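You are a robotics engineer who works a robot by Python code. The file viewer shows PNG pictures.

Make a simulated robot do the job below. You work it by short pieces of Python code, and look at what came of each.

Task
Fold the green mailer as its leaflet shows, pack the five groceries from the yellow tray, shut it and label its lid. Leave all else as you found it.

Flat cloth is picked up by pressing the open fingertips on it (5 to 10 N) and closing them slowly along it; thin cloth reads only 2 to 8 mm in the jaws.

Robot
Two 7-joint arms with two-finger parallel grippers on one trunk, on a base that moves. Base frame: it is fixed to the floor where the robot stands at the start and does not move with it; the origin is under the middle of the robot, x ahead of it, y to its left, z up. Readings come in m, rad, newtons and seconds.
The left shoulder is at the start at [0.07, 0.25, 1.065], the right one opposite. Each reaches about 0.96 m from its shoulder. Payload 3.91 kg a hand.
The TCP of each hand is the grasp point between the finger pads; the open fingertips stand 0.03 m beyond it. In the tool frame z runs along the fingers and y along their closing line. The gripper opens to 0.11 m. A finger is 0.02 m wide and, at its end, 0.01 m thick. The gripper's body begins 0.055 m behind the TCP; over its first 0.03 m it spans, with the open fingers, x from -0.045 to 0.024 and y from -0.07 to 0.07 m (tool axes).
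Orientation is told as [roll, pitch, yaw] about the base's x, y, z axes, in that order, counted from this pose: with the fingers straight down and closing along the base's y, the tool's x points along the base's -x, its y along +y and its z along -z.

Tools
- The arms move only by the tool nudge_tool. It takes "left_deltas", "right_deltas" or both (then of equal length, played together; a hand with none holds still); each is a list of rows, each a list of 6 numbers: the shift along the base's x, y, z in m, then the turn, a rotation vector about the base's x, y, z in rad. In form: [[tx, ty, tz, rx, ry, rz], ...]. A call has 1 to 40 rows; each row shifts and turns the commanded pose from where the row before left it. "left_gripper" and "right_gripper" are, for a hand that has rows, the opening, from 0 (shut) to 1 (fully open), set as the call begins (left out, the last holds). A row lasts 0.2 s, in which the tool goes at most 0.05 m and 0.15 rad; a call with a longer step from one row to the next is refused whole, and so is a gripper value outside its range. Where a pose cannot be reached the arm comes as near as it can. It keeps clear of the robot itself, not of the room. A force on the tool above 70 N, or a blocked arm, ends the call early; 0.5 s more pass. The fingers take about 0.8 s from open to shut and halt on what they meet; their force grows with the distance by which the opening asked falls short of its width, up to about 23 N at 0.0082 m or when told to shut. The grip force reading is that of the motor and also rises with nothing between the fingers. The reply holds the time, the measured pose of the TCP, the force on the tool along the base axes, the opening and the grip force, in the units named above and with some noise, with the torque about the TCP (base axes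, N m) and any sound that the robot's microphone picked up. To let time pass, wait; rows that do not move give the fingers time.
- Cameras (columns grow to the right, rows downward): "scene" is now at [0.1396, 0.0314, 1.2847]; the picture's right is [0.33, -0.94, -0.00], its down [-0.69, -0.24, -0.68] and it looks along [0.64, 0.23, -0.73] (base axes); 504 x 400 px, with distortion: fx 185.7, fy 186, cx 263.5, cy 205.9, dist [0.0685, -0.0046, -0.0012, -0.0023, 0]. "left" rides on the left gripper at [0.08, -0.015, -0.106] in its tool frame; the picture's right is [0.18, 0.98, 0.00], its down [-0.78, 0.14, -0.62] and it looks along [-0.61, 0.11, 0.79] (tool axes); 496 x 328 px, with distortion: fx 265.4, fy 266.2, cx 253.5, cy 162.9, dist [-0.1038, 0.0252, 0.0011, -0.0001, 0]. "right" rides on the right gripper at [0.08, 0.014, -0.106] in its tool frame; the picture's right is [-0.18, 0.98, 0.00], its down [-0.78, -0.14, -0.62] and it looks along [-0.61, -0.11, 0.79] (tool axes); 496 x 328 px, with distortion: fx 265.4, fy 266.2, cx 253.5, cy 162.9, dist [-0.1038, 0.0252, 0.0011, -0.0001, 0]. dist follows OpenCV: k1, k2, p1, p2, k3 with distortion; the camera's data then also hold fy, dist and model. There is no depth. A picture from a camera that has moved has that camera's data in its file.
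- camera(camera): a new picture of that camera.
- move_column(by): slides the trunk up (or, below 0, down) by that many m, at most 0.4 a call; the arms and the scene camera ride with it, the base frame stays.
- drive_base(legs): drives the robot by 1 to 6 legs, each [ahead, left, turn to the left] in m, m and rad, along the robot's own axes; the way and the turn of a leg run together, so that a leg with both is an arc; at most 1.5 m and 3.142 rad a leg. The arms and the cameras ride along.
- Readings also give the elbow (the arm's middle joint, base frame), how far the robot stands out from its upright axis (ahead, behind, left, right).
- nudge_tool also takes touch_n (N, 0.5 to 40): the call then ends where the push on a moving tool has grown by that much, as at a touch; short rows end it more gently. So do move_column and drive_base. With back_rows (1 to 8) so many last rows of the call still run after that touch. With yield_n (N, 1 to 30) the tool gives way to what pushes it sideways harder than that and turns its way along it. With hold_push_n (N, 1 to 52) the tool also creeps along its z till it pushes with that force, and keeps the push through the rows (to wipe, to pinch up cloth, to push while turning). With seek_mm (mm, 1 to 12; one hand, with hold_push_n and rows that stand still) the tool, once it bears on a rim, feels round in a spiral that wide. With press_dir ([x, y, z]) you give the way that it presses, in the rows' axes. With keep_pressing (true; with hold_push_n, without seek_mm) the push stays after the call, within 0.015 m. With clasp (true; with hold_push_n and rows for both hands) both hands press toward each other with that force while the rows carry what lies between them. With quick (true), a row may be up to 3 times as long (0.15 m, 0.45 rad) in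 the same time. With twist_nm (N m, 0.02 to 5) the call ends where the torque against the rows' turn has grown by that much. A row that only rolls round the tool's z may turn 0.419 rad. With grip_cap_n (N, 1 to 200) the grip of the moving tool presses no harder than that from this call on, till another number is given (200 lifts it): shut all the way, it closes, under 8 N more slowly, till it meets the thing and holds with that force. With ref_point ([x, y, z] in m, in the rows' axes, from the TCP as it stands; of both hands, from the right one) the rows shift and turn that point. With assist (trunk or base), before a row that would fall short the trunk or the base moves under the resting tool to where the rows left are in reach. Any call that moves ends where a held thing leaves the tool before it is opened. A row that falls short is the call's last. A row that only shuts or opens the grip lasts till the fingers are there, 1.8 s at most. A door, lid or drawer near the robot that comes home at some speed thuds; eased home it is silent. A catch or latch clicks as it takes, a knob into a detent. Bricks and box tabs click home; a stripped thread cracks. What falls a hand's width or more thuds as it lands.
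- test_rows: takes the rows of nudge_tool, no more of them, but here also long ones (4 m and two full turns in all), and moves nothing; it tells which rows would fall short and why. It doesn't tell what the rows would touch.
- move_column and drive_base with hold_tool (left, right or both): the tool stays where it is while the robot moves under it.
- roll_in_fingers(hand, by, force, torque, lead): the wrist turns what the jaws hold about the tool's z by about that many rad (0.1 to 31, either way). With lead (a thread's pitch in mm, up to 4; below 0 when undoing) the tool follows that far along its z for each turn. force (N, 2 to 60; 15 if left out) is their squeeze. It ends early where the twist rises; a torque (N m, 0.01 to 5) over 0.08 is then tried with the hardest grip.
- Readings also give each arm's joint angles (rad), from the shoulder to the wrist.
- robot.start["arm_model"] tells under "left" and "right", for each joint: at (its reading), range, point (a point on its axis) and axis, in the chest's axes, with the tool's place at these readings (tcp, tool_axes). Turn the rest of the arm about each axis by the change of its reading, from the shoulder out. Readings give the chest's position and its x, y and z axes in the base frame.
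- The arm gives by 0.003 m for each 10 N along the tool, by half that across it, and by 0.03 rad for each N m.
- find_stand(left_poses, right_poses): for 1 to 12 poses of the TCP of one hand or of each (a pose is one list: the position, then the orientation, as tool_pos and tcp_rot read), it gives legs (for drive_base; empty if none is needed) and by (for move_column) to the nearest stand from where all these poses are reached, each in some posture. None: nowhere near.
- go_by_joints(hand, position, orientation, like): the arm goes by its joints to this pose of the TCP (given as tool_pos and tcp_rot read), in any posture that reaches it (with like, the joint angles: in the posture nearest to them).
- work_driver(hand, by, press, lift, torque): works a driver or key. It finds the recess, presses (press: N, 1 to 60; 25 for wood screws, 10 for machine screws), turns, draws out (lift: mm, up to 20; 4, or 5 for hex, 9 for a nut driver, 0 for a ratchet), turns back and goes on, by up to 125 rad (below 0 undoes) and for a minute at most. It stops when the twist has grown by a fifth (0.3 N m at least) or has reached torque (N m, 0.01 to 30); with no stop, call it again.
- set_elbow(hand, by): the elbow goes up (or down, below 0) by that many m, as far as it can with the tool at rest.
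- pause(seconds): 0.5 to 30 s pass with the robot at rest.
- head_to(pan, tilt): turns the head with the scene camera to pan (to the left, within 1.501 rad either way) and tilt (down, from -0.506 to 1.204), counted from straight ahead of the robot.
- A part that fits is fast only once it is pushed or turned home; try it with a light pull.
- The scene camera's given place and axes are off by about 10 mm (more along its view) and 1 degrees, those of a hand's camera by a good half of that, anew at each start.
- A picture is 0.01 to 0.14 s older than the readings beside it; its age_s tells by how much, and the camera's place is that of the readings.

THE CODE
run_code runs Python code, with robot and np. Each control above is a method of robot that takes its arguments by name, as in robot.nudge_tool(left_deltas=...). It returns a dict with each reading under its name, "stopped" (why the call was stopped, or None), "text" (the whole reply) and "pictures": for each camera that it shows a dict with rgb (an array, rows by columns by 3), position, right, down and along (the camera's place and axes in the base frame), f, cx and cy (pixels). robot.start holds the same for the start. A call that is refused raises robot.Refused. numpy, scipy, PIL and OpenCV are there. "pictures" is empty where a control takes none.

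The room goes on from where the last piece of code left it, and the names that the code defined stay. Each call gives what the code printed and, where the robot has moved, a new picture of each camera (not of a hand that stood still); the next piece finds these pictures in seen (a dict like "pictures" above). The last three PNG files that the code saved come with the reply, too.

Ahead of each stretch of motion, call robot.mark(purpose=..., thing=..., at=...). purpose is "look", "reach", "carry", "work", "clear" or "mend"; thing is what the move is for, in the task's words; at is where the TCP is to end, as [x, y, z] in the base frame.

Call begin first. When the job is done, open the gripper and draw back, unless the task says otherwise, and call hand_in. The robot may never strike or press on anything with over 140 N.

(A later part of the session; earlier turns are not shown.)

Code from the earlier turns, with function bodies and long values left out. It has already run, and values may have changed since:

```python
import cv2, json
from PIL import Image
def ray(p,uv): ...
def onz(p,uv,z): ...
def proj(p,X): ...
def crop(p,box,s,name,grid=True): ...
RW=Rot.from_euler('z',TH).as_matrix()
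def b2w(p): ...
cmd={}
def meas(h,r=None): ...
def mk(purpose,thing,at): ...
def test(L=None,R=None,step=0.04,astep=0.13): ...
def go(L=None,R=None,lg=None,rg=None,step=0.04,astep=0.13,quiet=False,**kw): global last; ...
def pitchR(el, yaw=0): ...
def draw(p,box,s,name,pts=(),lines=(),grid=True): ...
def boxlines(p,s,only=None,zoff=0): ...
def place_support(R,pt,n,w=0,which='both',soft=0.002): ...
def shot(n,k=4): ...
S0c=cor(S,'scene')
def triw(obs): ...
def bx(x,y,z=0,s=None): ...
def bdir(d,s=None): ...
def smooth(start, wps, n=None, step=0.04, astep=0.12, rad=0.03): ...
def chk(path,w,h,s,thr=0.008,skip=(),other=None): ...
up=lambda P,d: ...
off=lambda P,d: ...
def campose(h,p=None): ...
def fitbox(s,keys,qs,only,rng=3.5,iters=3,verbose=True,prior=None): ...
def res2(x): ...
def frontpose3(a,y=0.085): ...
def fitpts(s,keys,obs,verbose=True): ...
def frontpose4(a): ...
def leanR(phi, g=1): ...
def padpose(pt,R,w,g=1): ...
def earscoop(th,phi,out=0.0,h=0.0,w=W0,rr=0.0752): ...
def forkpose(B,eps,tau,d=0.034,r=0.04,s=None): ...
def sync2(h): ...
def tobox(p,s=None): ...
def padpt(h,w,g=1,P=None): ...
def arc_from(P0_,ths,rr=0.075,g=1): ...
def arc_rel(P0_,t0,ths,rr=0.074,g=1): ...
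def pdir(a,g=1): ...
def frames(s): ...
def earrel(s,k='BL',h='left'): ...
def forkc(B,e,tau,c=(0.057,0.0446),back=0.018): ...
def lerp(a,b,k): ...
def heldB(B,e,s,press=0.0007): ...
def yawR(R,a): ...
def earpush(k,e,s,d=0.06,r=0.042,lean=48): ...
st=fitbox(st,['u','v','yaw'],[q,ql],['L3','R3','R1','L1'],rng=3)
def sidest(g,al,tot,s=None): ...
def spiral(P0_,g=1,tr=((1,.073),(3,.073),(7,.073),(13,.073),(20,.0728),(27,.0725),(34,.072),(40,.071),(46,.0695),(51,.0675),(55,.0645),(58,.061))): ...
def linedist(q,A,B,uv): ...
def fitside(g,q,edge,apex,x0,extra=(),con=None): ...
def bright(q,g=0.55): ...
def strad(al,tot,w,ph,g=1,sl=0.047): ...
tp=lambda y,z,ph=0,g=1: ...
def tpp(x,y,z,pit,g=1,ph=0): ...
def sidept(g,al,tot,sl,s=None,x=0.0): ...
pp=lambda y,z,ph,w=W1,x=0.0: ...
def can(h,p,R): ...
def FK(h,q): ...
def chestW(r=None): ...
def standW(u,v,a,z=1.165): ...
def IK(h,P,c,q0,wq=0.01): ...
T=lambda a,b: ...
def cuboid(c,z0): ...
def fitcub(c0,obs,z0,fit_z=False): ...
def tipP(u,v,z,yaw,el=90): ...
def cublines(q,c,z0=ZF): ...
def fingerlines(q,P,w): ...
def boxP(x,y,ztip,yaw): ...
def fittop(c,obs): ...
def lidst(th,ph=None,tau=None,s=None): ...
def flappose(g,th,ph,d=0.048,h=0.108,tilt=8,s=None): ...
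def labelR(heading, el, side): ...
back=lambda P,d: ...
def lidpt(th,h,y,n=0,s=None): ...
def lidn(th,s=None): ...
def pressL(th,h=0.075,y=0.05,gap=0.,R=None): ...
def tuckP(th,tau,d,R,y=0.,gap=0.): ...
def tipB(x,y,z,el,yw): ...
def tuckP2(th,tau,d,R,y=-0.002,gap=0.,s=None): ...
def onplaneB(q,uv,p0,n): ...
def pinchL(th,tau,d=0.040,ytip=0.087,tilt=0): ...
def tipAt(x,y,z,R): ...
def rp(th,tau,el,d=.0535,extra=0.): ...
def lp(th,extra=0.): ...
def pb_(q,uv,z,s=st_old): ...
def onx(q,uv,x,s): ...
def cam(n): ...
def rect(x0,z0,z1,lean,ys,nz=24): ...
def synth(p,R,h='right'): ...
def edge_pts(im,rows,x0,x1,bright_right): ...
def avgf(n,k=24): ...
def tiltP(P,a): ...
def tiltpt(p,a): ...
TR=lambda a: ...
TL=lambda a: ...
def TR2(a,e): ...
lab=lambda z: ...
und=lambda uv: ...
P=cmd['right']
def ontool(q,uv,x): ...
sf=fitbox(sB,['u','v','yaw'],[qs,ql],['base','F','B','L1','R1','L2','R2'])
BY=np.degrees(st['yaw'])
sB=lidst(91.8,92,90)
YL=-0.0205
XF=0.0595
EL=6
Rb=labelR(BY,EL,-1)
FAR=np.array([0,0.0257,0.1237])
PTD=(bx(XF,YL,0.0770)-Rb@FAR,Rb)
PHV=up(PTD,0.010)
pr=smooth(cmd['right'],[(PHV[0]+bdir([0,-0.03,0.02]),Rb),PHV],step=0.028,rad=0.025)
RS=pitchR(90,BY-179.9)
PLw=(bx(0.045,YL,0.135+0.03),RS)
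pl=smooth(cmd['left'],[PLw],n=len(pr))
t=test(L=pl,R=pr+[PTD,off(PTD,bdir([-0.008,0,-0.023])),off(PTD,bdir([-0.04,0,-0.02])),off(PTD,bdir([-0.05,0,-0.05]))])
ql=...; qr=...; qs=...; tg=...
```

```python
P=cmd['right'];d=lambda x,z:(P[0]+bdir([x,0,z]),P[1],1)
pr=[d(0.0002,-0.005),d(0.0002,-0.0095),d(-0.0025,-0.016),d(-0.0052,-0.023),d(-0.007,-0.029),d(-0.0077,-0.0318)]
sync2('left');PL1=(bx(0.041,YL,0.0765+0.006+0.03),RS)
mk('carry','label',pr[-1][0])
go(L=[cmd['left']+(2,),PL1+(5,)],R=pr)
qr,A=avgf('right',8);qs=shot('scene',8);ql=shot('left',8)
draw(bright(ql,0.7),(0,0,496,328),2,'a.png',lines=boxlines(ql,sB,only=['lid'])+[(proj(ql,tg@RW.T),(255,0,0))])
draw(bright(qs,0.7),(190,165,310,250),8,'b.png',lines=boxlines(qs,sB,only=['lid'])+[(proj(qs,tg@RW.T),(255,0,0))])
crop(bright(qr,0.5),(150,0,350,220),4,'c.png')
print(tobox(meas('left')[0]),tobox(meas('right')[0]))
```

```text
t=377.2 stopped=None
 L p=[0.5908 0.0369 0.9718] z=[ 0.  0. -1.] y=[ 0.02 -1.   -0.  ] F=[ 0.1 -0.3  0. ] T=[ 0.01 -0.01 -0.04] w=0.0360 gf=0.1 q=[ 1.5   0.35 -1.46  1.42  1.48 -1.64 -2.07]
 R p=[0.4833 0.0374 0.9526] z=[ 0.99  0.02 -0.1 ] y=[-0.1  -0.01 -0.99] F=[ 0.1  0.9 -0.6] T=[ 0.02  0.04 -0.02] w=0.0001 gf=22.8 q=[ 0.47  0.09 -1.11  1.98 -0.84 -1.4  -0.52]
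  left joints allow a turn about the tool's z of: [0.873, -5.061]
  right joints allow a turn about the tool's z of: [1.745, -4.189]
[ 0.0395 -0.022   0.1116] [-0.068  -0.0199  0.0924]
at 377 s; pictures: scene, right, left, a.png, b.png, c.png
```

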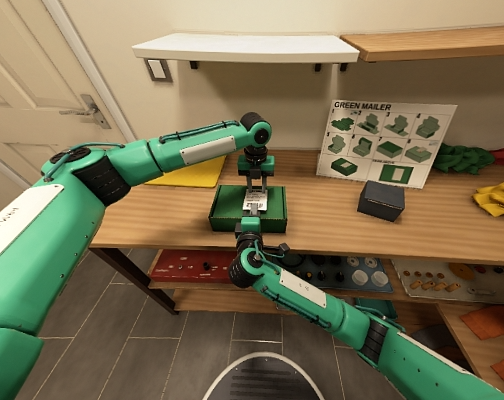

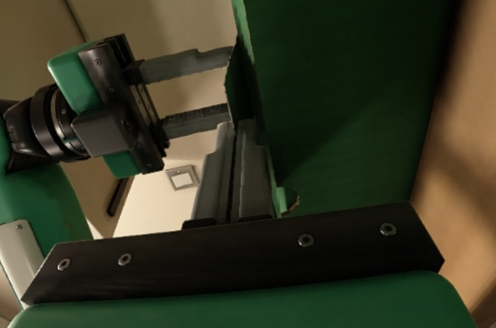

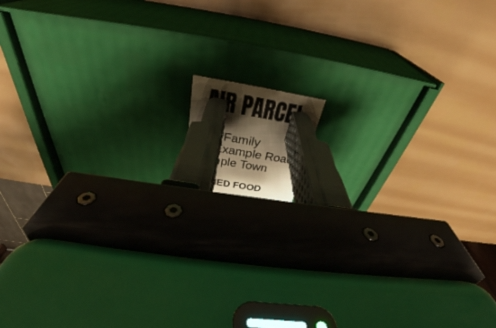

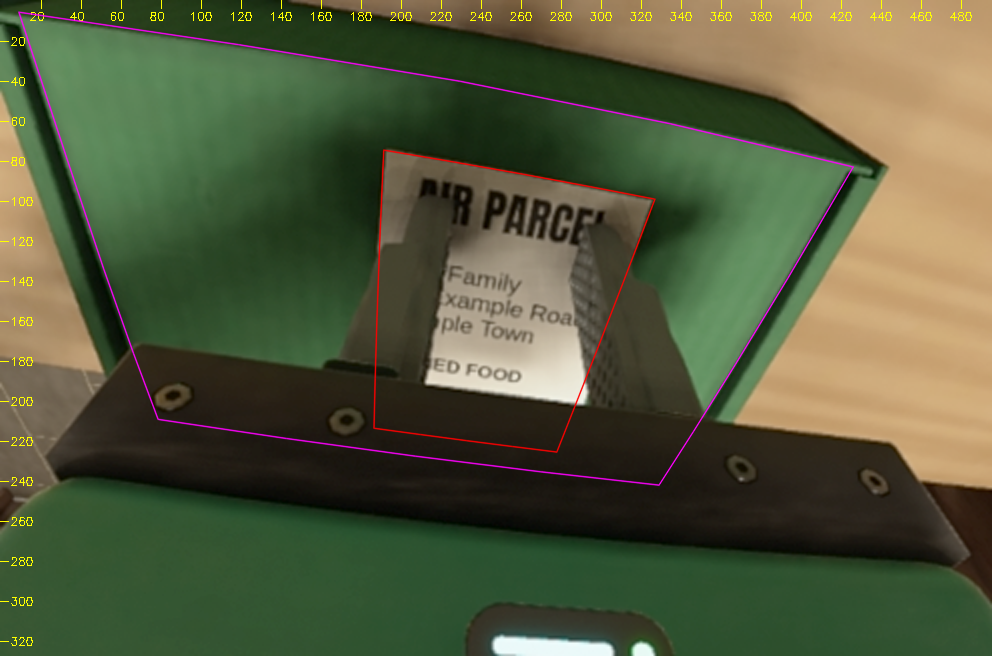

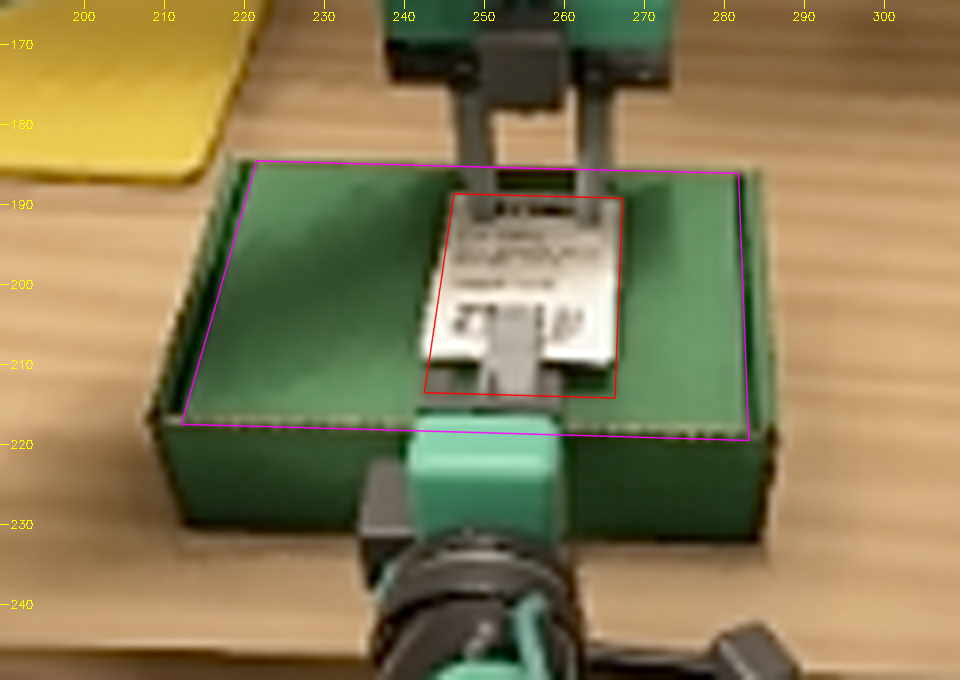

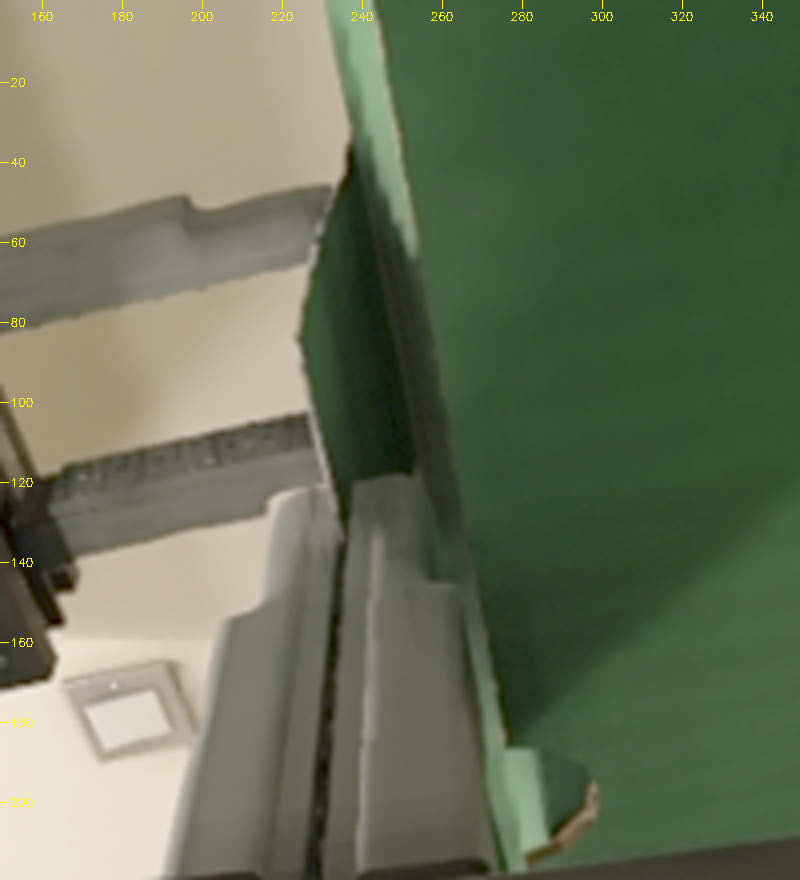

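```python
P=cmd['left'];PLp=off(P,[0,0,-0.0095])
mk('work','label',PLp[0])
go(L=[PLp+(3,),PLp+(4,)])
print(tobox(meas('left')[0]))
qr,A=avgf('right',6);ql=shot('left',6)
draw(bright(ql,0.7),(0,0,496,328),2,'a.png',lines=boxlines(ql,sB,only=['lid'])+[(proj(ql,tg@RW.T),(255,0,0))])
crop(bright(qr,0.5),(150,0,350,220),4,'c.png')
```

```text
t=378.7 stopped=None
 L p=[0.5902 0.0363 0.9679] z=[ 0.01 -0.   -1.  ] y=[ 0.02 -1.    0.  ] F=[-0.9 -0.   8.5] T=[-0.03 -0.02 -0.02] w=0.0359 gf=0.0 q=[ 1.48  0.35 -1.46  1.42  1.47 -1.63 -2.07]
 R p=[0.4835 0.0374 0.9525] z=[ 0.99  0.02 -0.1 ] y=[-0.1  -0.01 -0.99] F=[ 1.8  0.2 -0.7] T=[0.06 0.01 0.02] w=0.0001 gf=22.5 q=[ 0.47  0.09 -1.11  1.97 -0.84 -1.4  -0.52]
  left_mean force: [-1.04, -0.62, 8.92]
  right_mean force: [1.82, 1.14, -0.6]
  left joints allow a turn about the tool's z of: [0.873, -5.236]
[ 0.0389 -0.0226  0.1077]
at 379 s; pictures: scene, left, a.png, c.png
```

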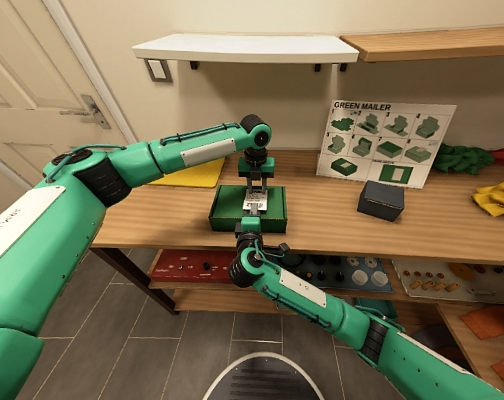

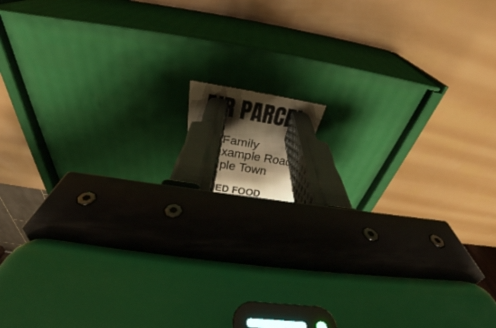

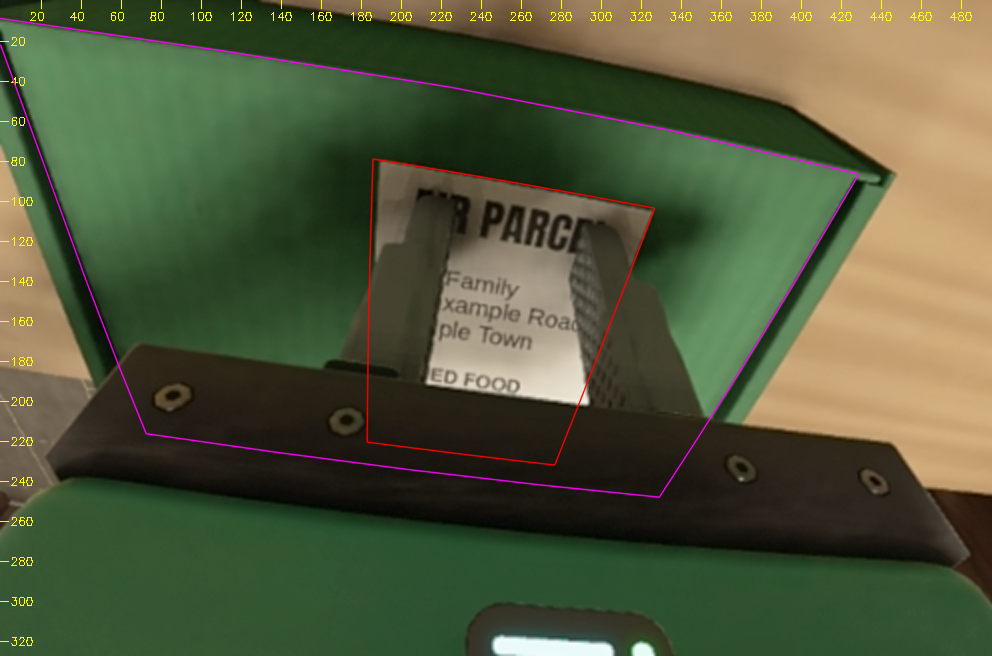

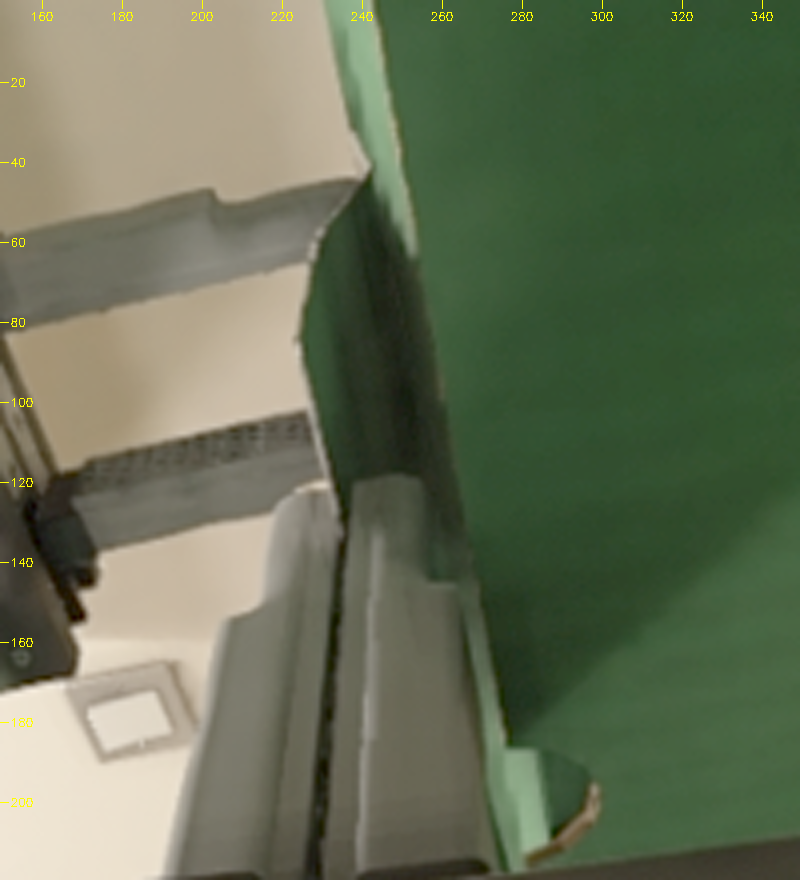

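```python
P=cmd['right'];A1=off(P,bdir([0,0,0.003]));A2=off(P,bdir([-0.03,0,0.004]));A3=off(P,bdir([-0.052,0,0.002]))
PB_=(place_support(P[1],bx(-0.0825,YL,0.070),bdir([1,0,0]),w=0.007),P[1]);print(tobox(PB_[0]))
A4=off(PB_,bdir([-0.007,0,0.006]))
pr=[A1+(2,)]+smooth(A1,[A2,A3,A4,PB_],step=0.02,rad=0.008)
chk(pr[1:],0.007,'right',sB,thr=0.004)
t=test(R=pr)
if 'every row' in t['text']:
    mk('clear','label',PB_[0])
    go(R=pr,rg=0.007)
    qr,A=avgf('right',6);ql=shot('left',6);qs=shot('scene',6)
    draw(bright(ql,0.7),(0,0,496,328),2,'a.png',lines=boxlines(ql,sB,only=['lid'])+[(proj(ql,tg@RW.T),(255,0,0))])
    draw(bright(qs,0.7),(190,165,310,250),8,'b.png',lines=boxlines(qs,sB,only=['lid'])+[(proj(qs,tg@RW.T),(255,0,0))])
    print(tobox(meas('right')[0]))
```

```text
[-0.1136 -0.0205  0.069 ]
right 4 [0.438 0.036 0.929] ['F/tip- 1.5'] None
7 rows: every row is in reach
t=380.5 stopped=None
 L p=[0.5902 0.0363 0.9679] z=[ 0.01 -0.   -1.  ] y=[ 0.02 -1.    0.  ] F=[-1.1 -0.1  7.8] T=[-0.03 -0.06  0.01] w=0.0359 gf=0.1 q=[ 1.48  0.35 -1.46  1.42  1.47 -1.63 -2.07]
 R p=[0.4386 0.0362 0.9284] z=[ 0.99  0.02 -0.1 ] y=[-0.1  -0.01 -0.99] F=[ 0.6  0.9 -0.1] T=[-0.01  0.    0.02] w=0.0065 gf=0.0 q=[ 0.39  0.11 -1.18  2.02 -0.94 -1.43 -0.48]
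  right joints allow a turn about the tool's z of: [2.269, -4.189]
[-0.1128 -0.0205  0.0682]
at 381 s; pictures: scene, right, a.png, b.png
```

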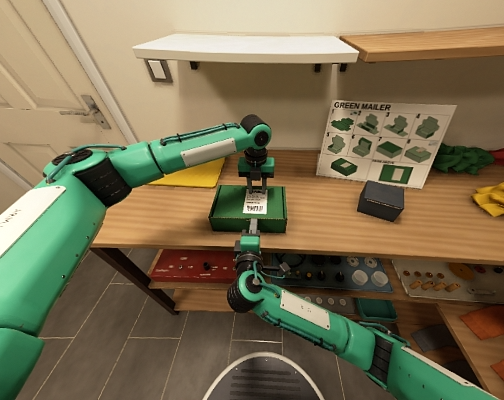

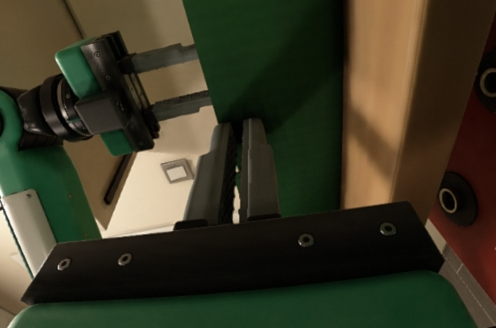

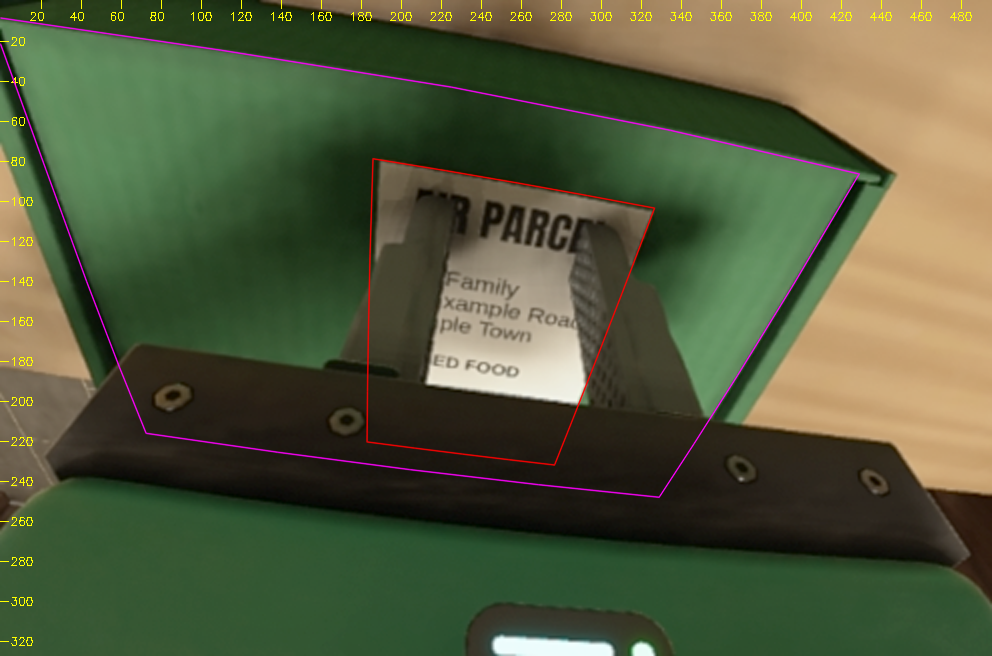

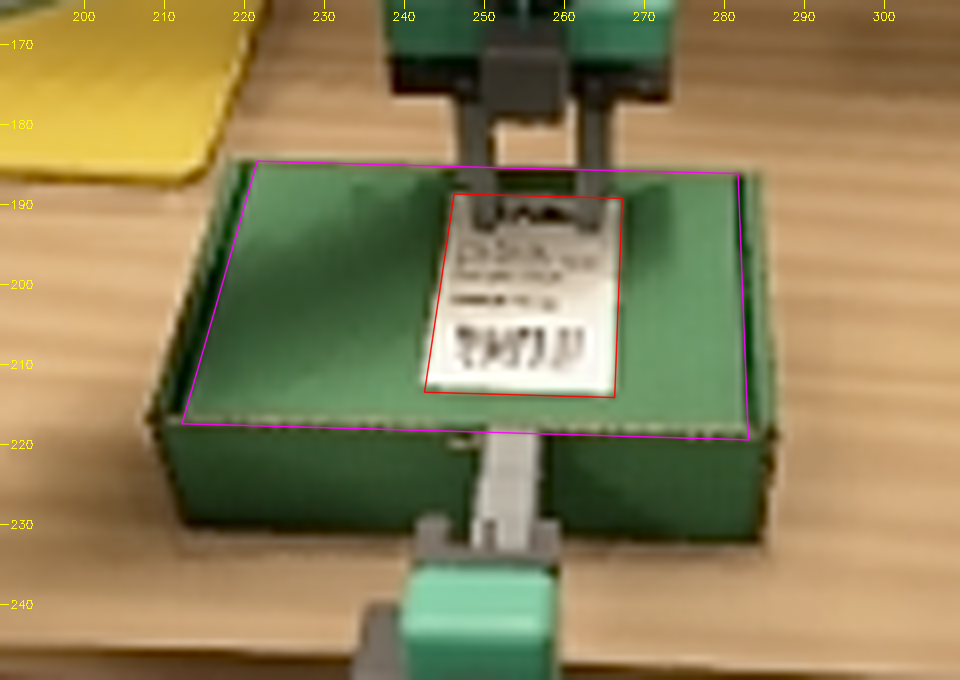

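```python
PW0=cmd['left'];wp=lambda dx:(PW0[0]+bdir([dx,0.001,0.001+dx*0.031]),PW0[1],1)
mk('work','label',wp(-0.086)[0])
go(L=[wp(x) for x in(-0.003,-0.008,-0.014,-0.02)])
ql=shot('left',6);qs=shot('scene',6)
draw(bright(ql,0.7),(0,0,496,328),2,'a.png',lines=boxlines(ql,sB,only=['lid'])+[(proj(ql,tg@RW.T),(255,0,0))])
draw(bright(qs,0.7),(190,165,310,250),8,'b.png',lines=boxlines(qs,sB,only=['lid'])+[(proj(qs,tg@RW.T),(255,0,0))])
```

```text
t=381.7 stopped=None
 L p=[0.5713 0.0371 0.9663] z=[ 0.01  0.   -1.  ] y=[ 0.02 -1.    0.  ] F=[3.2 0.4 7. ] T=[-0.02 -0.19  0.  ] w=0.0358 gf=0.1 q=[ 1.48  0.38 -1.46  1.5   1.47 -1.64 -2.02]
 R p=[0.4369 0.0365 0.9287] z=[ 0.99  0.02 -0.1 ] y=[-0.1  -0.01 -0.99] F=[-2.1  1.3  0.3] T=[ 0.02 -0.02  0.06] w=0.0065 gf=0.1 q=[ 0.39  0.11 -1.19  2.02 -0.94 -1.43 -0.48]
  left joints allow a turn about the tool's z of: [0.873, -5.061]
at 382 s; pictures: scene, left, a.png, b.png
```

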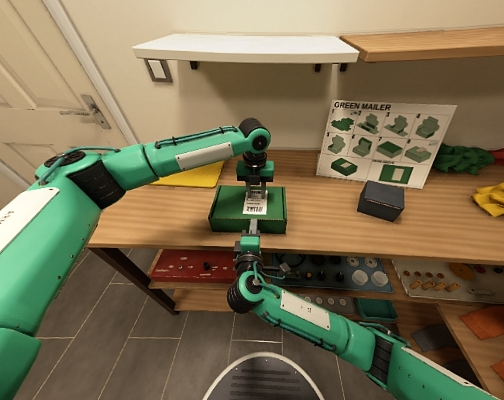

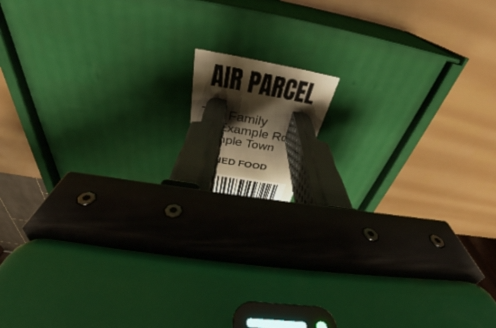

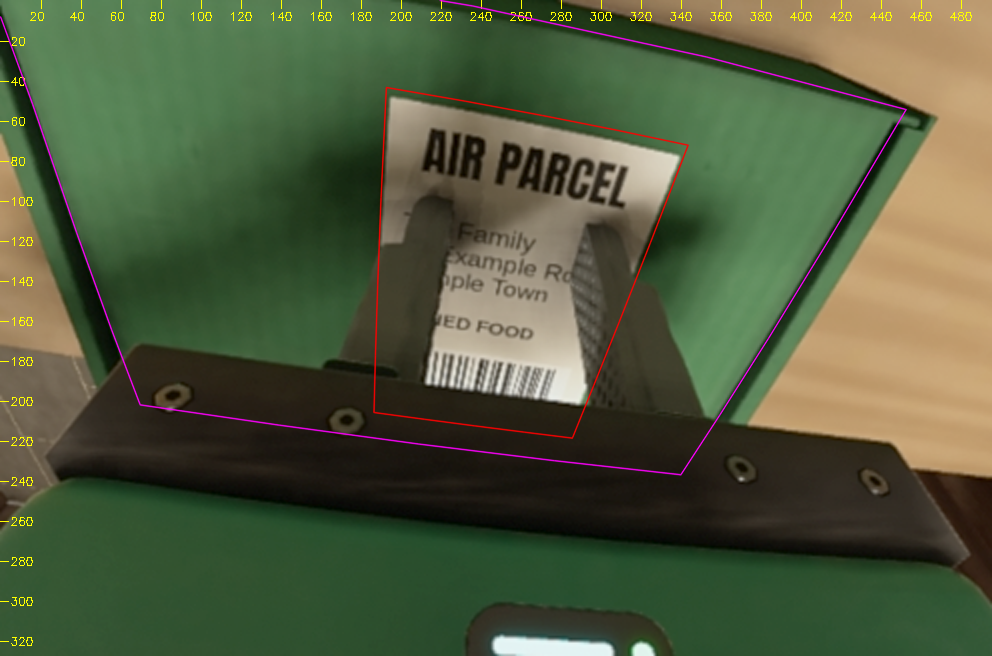

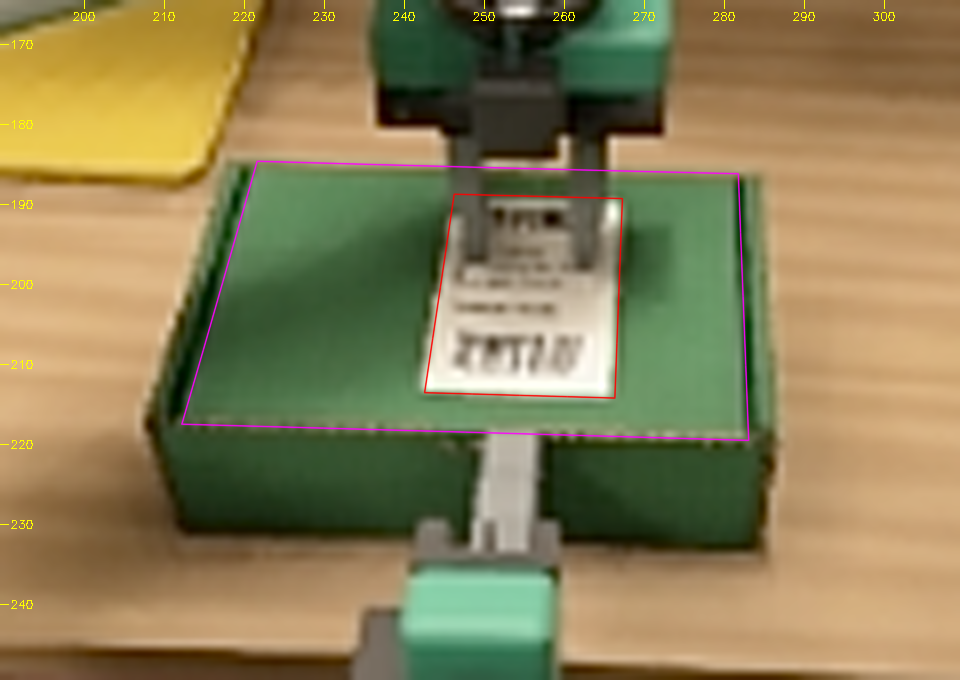

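```python
xs=list(np.linspace(-0.02,-0.087,10)[1:])
go(L=[wp(x) for x in xs]+[wp(-0.087)[:2]+(2,)])
print(tobox(meas('left')[0]))
ql=shot('left',6);qs=shot('scene',6)
draw(bright(ql,0.7),(0,0,496,328),2,'a.png',lines=boxlines(ql,sB,only=['lid'])+[(proj(ql,tg@RW.T),(255,0,0))])
draw(bright(qs,0.7),(190,165,310,250),8,'b.png',lines=boxlines(qs,sB,only=['lid'])+[(proj(qs,tg@RW.T),(255,0,0))])
```

```text
t=384.0 stopped=None
 L p=[0.5041 0.0376 0.9653] z=[ 0.01  0.   -1.  ] y=[ 0.02 -1.    0.  ] F=[ 4.3 -0.5  8.2] T=[-0.01 -0.23 -0.03] w=0.0358 gf=0.0 q=[ 1.46  0.44 -1.47  1.74  1.47 -1.64 -1.84]
 R p=[0.4363 0.0362 0.9286] z=[ 0.99  0.02 -0.1 ] y=[-0.1  -0.01 -0.99] F=[-4.7 -0.8  0.4] T=[ 0.   -0.03  0.04] w=0.0065 gf=0.0 q=[ 0.39  0.12 -1.19  2.02 -0.94 -1.43 -0.48]
  left_mean force: [5.19, 1.26, 8.74]
  right_mean force: [-4.92, -2.31, -0.44]
  left joints allow a turn about the tool's z of: [1.047, -4.887]
[-0.0472 -0.02    0.1051]
at 384 s; pictures: scene, left, a.png, b.png
```

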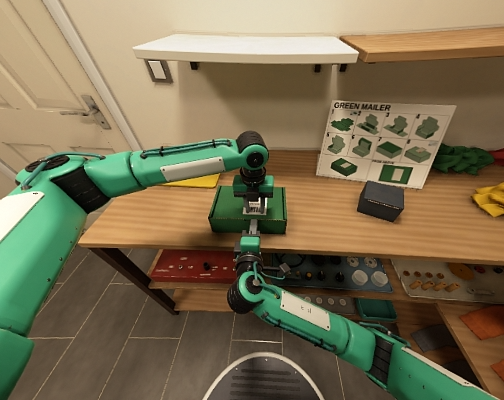

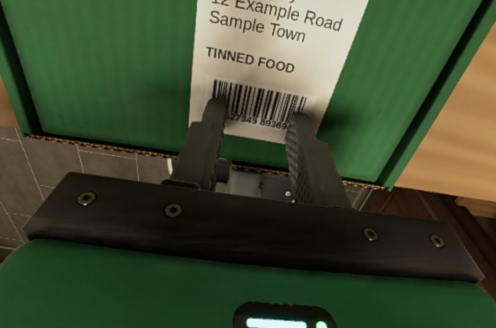

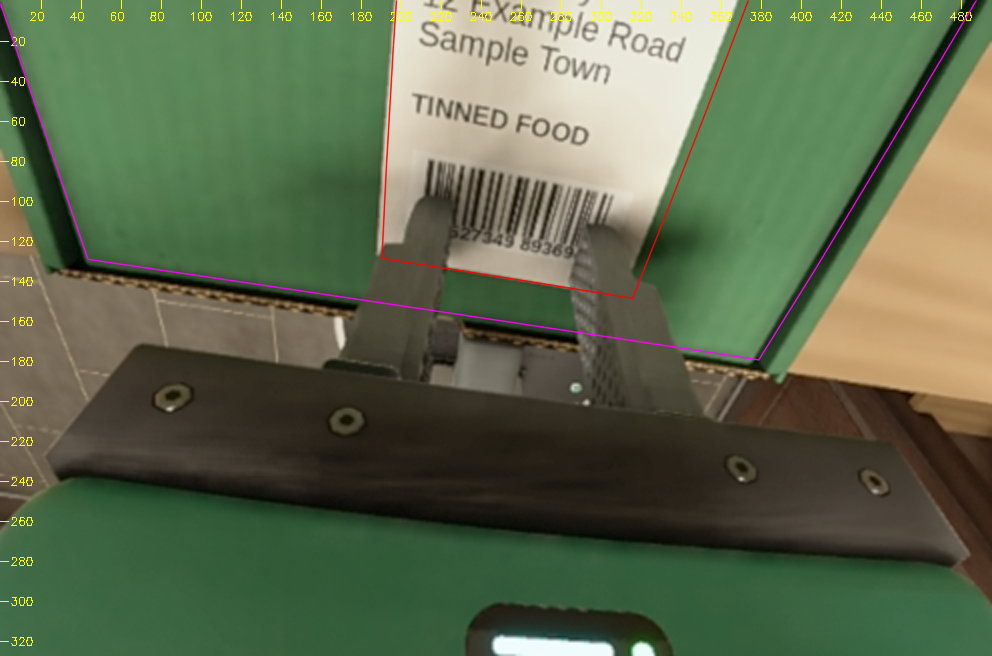

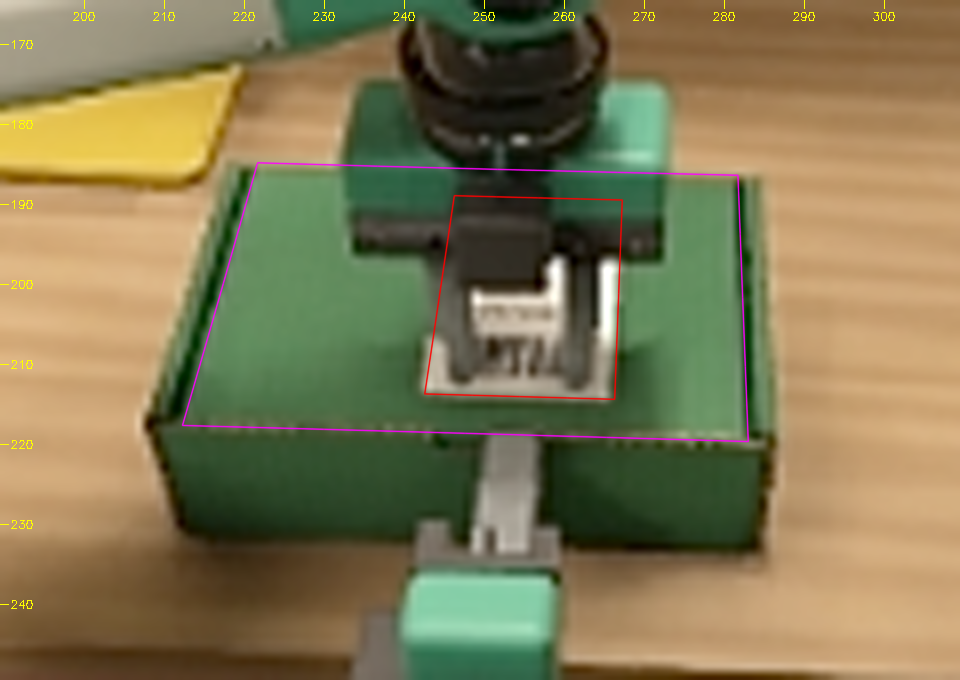

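```python
PL=cmd['left'];PR=cmd['right']
L1=off(PL,bdir([0.003,0,0.02]));R1=off(PR,bdir([-0.02,0,0.004]))
LE=(bx(0.035,0.05,0.23),PL[1]);RE=(bx(-0.17,-0.14,0.135),PR[1])
pl=smooth(L1,[LE],n=6);pr=smooth(R1,[RE],n=6)
t=test(L=[L1]+pl,R=[R1]+pr)
if 'every row' in t['text']:
    mk('clear','green mailer',LE[0])
    go(L=[L1+(2,)],R=[PR+(1,),R1+(1,)],quiet=True)
    go(L=pl,R=pr,lg=0.11,rg=0.11)
    ql=shot('left',8);qs=shot('scene',8);qr=shot('right',8)
    crop(bright(ql,0.7),(0,0,496,328),2,'a.png');crop(bright(qs,0.7),(190,165,310,250),8,'b.png');crop(bright(qr,0.6),(0,0,496,328),2,'c.png')
```

```text
7 rows: every row is in reach
t=386.6 stopped=None
 L p=[0.585  0.107  1.0914] z=[ 0.01  0.   -1.  ] y=[ 0.01 -1.    0.  ] F=[-0.7 -0.8 -0.2] T=[-0.02 -0.03  0.04] w=0.1101 gf=0.1 q=[ 1.64  0.48 -1.37  1.48  1.61 -1.8  -2.13]
 R p=[ 0.3854 -0.0861  0.9961] z=[ 0.99  0.02 -0.11] y=[-0.11 -0.01 -0.99] F=[-0.3  0.2 -0.6] T=[-0.01  0.02 -0.02] w=0.1096 gf=0.0 q=[ 0.34  0.35 -1.1   2.46 -0.83 -1.53 -0.65]
  left joints allow a turn about the tool's z of: [0.873, -5.061]
  right joints allow a turn about the tool's z of: [2.443, -2.967]
at 387 s; pictures: scene, right, left, a.png, b.png, c.png
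```

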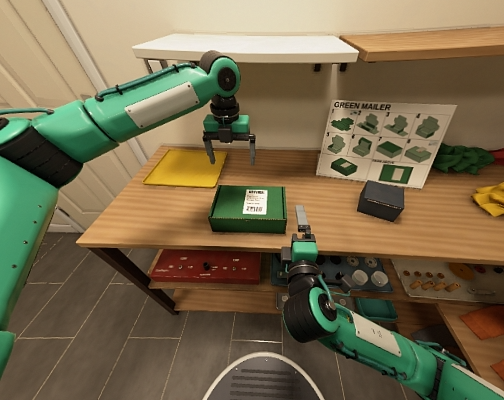

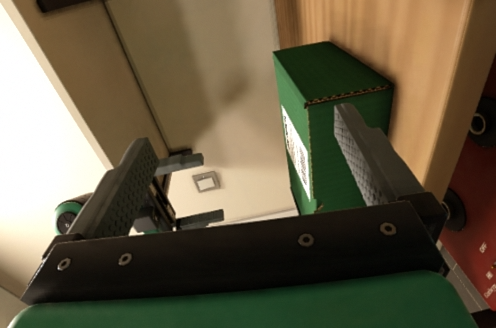

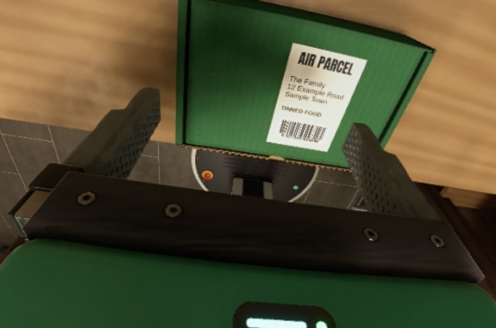

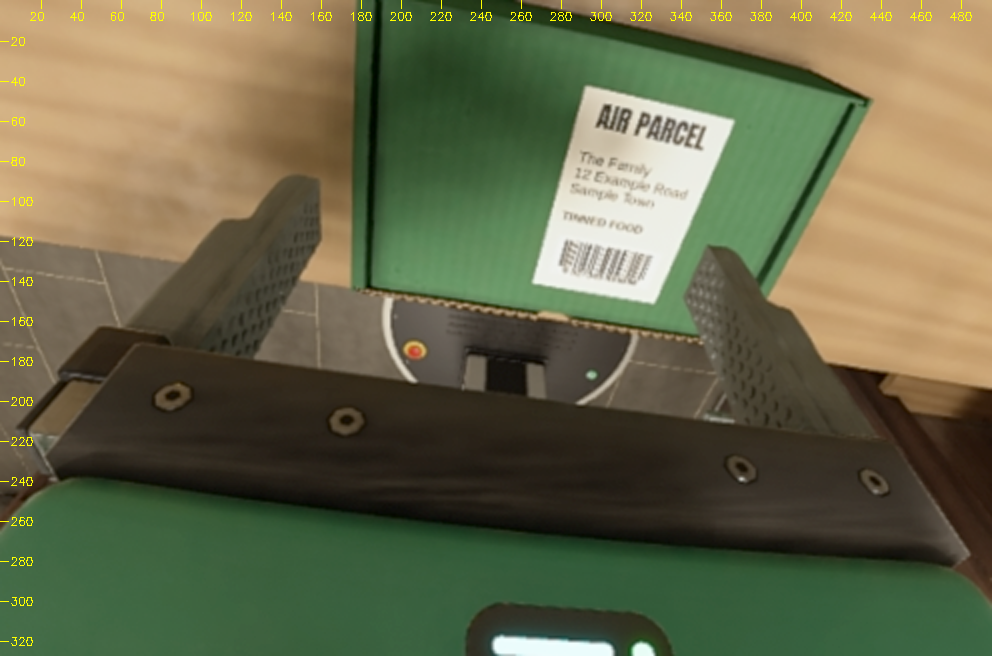

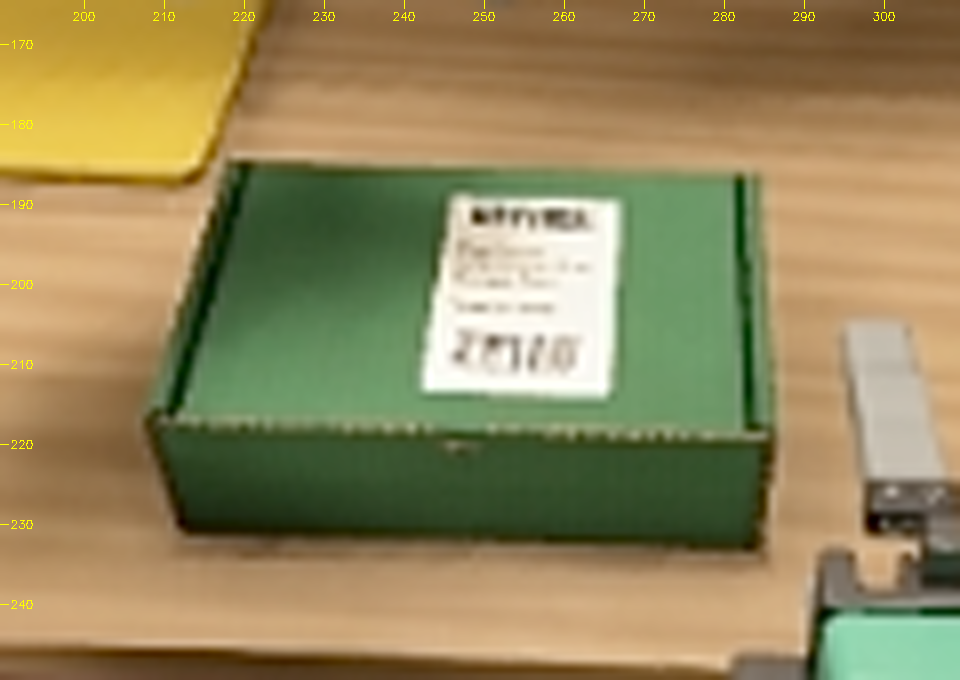

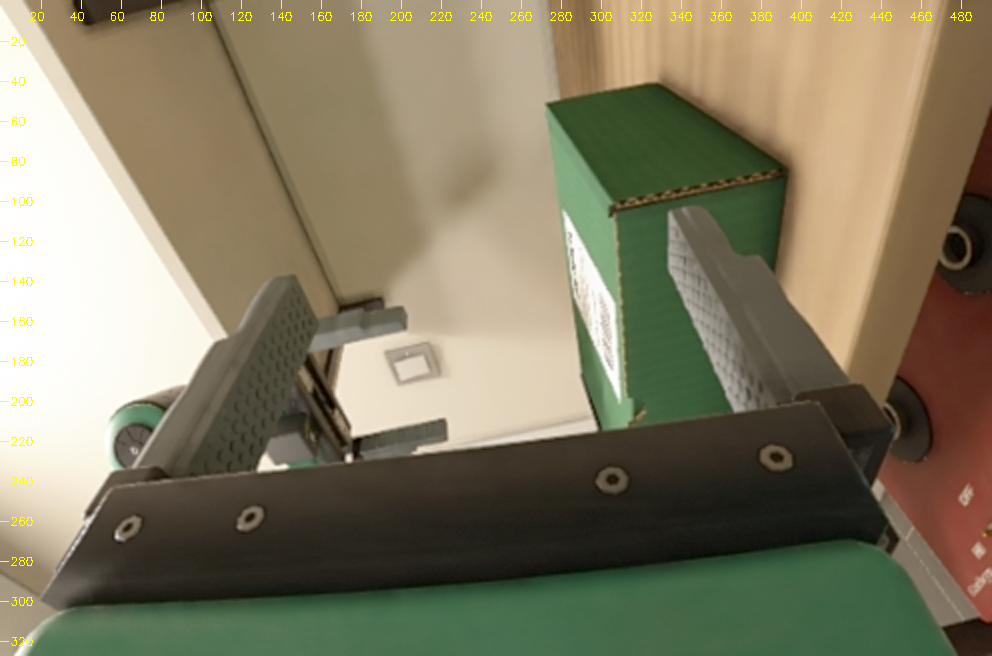

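```python
qa,A0=avgf('right',8)
robot.pause(seconds=6)
qb,A1=avgf('right',8);ql=shot('left',8);qs=shot('scene',8)
sh=cv2.phaseCorrelate(np.float32(A0[95:205,272:312,1]),np.float32(A1[95:205,272:312,1]));print('lid shift px',sh)
sf=fitbox(sB,['u','v','yaw'],[ql],['base','F','B','L1','R1','L2','R2'])
C=np.array([tobox(b2w(onz(ql,[uv],sf['z']+z)[0]),sf) for uv,z in(((292.3,42),.0772),((366.7,59.7),.0772),((327.3,151.5),.0737),((265.8,141.3),.0737))]);print(C.round(4),C.mean(0).round(4))
print('skew',np.degrees(np.arctan2(*((C[0]+C[1]-C[2]-C[3])[[1,0]]))))
us=np.arange(1.03,0.40,-0.0016);vs=np.arange(0.62,-0.75,-0.0016);V,U=np.meshgrid(vs,us)
def top(q,z=0.865):
    Pt=np.stack([U,V,np.full_like(U,z)],-1).reshape(-1,3)@RW.T;uv=proj(q,Pt).reshape(U.shape+(2,)).astype(np.float32)
    return cv2.remap(bright(q,0.75)['rgb'],uv[...,0],uv[...,1],cv2.INTER_CUBIC)
Image.fromarray(np.concatenate([top(S0c),top(qs)],0)).save('a.png')
```

```text
lid shift px ((0.18569551292220154, 0.09477608480830213), 0.8525478907426198)
{'u': 0.5492, 'v': 0.0595, 'yaw': 0.0185} n [152] mad 0.1 bias -0.71
[[ 0.0588  0.0166  0.0772]
 [ 0.0574 -0.0586  0.0772]
 [-0.0557 -0.058   0.0737]
 [-0.055   0.0182  0.0737]] [ 0.0014 -0.0205  0.0754]
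skew -0.5502846714741773
at 393 s; pictures: scene, a.png
```

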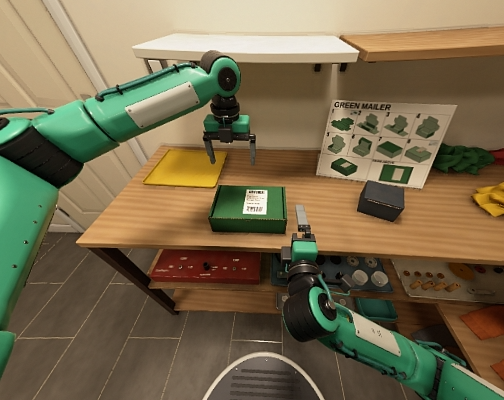

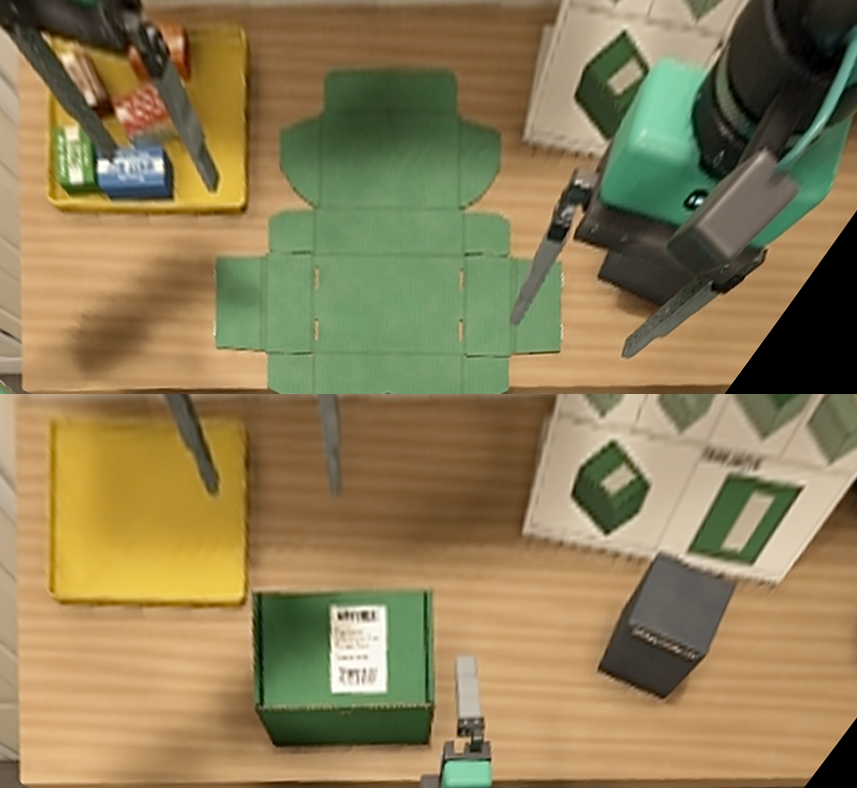

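Request:
hand_in()

```text
Handed in.
```

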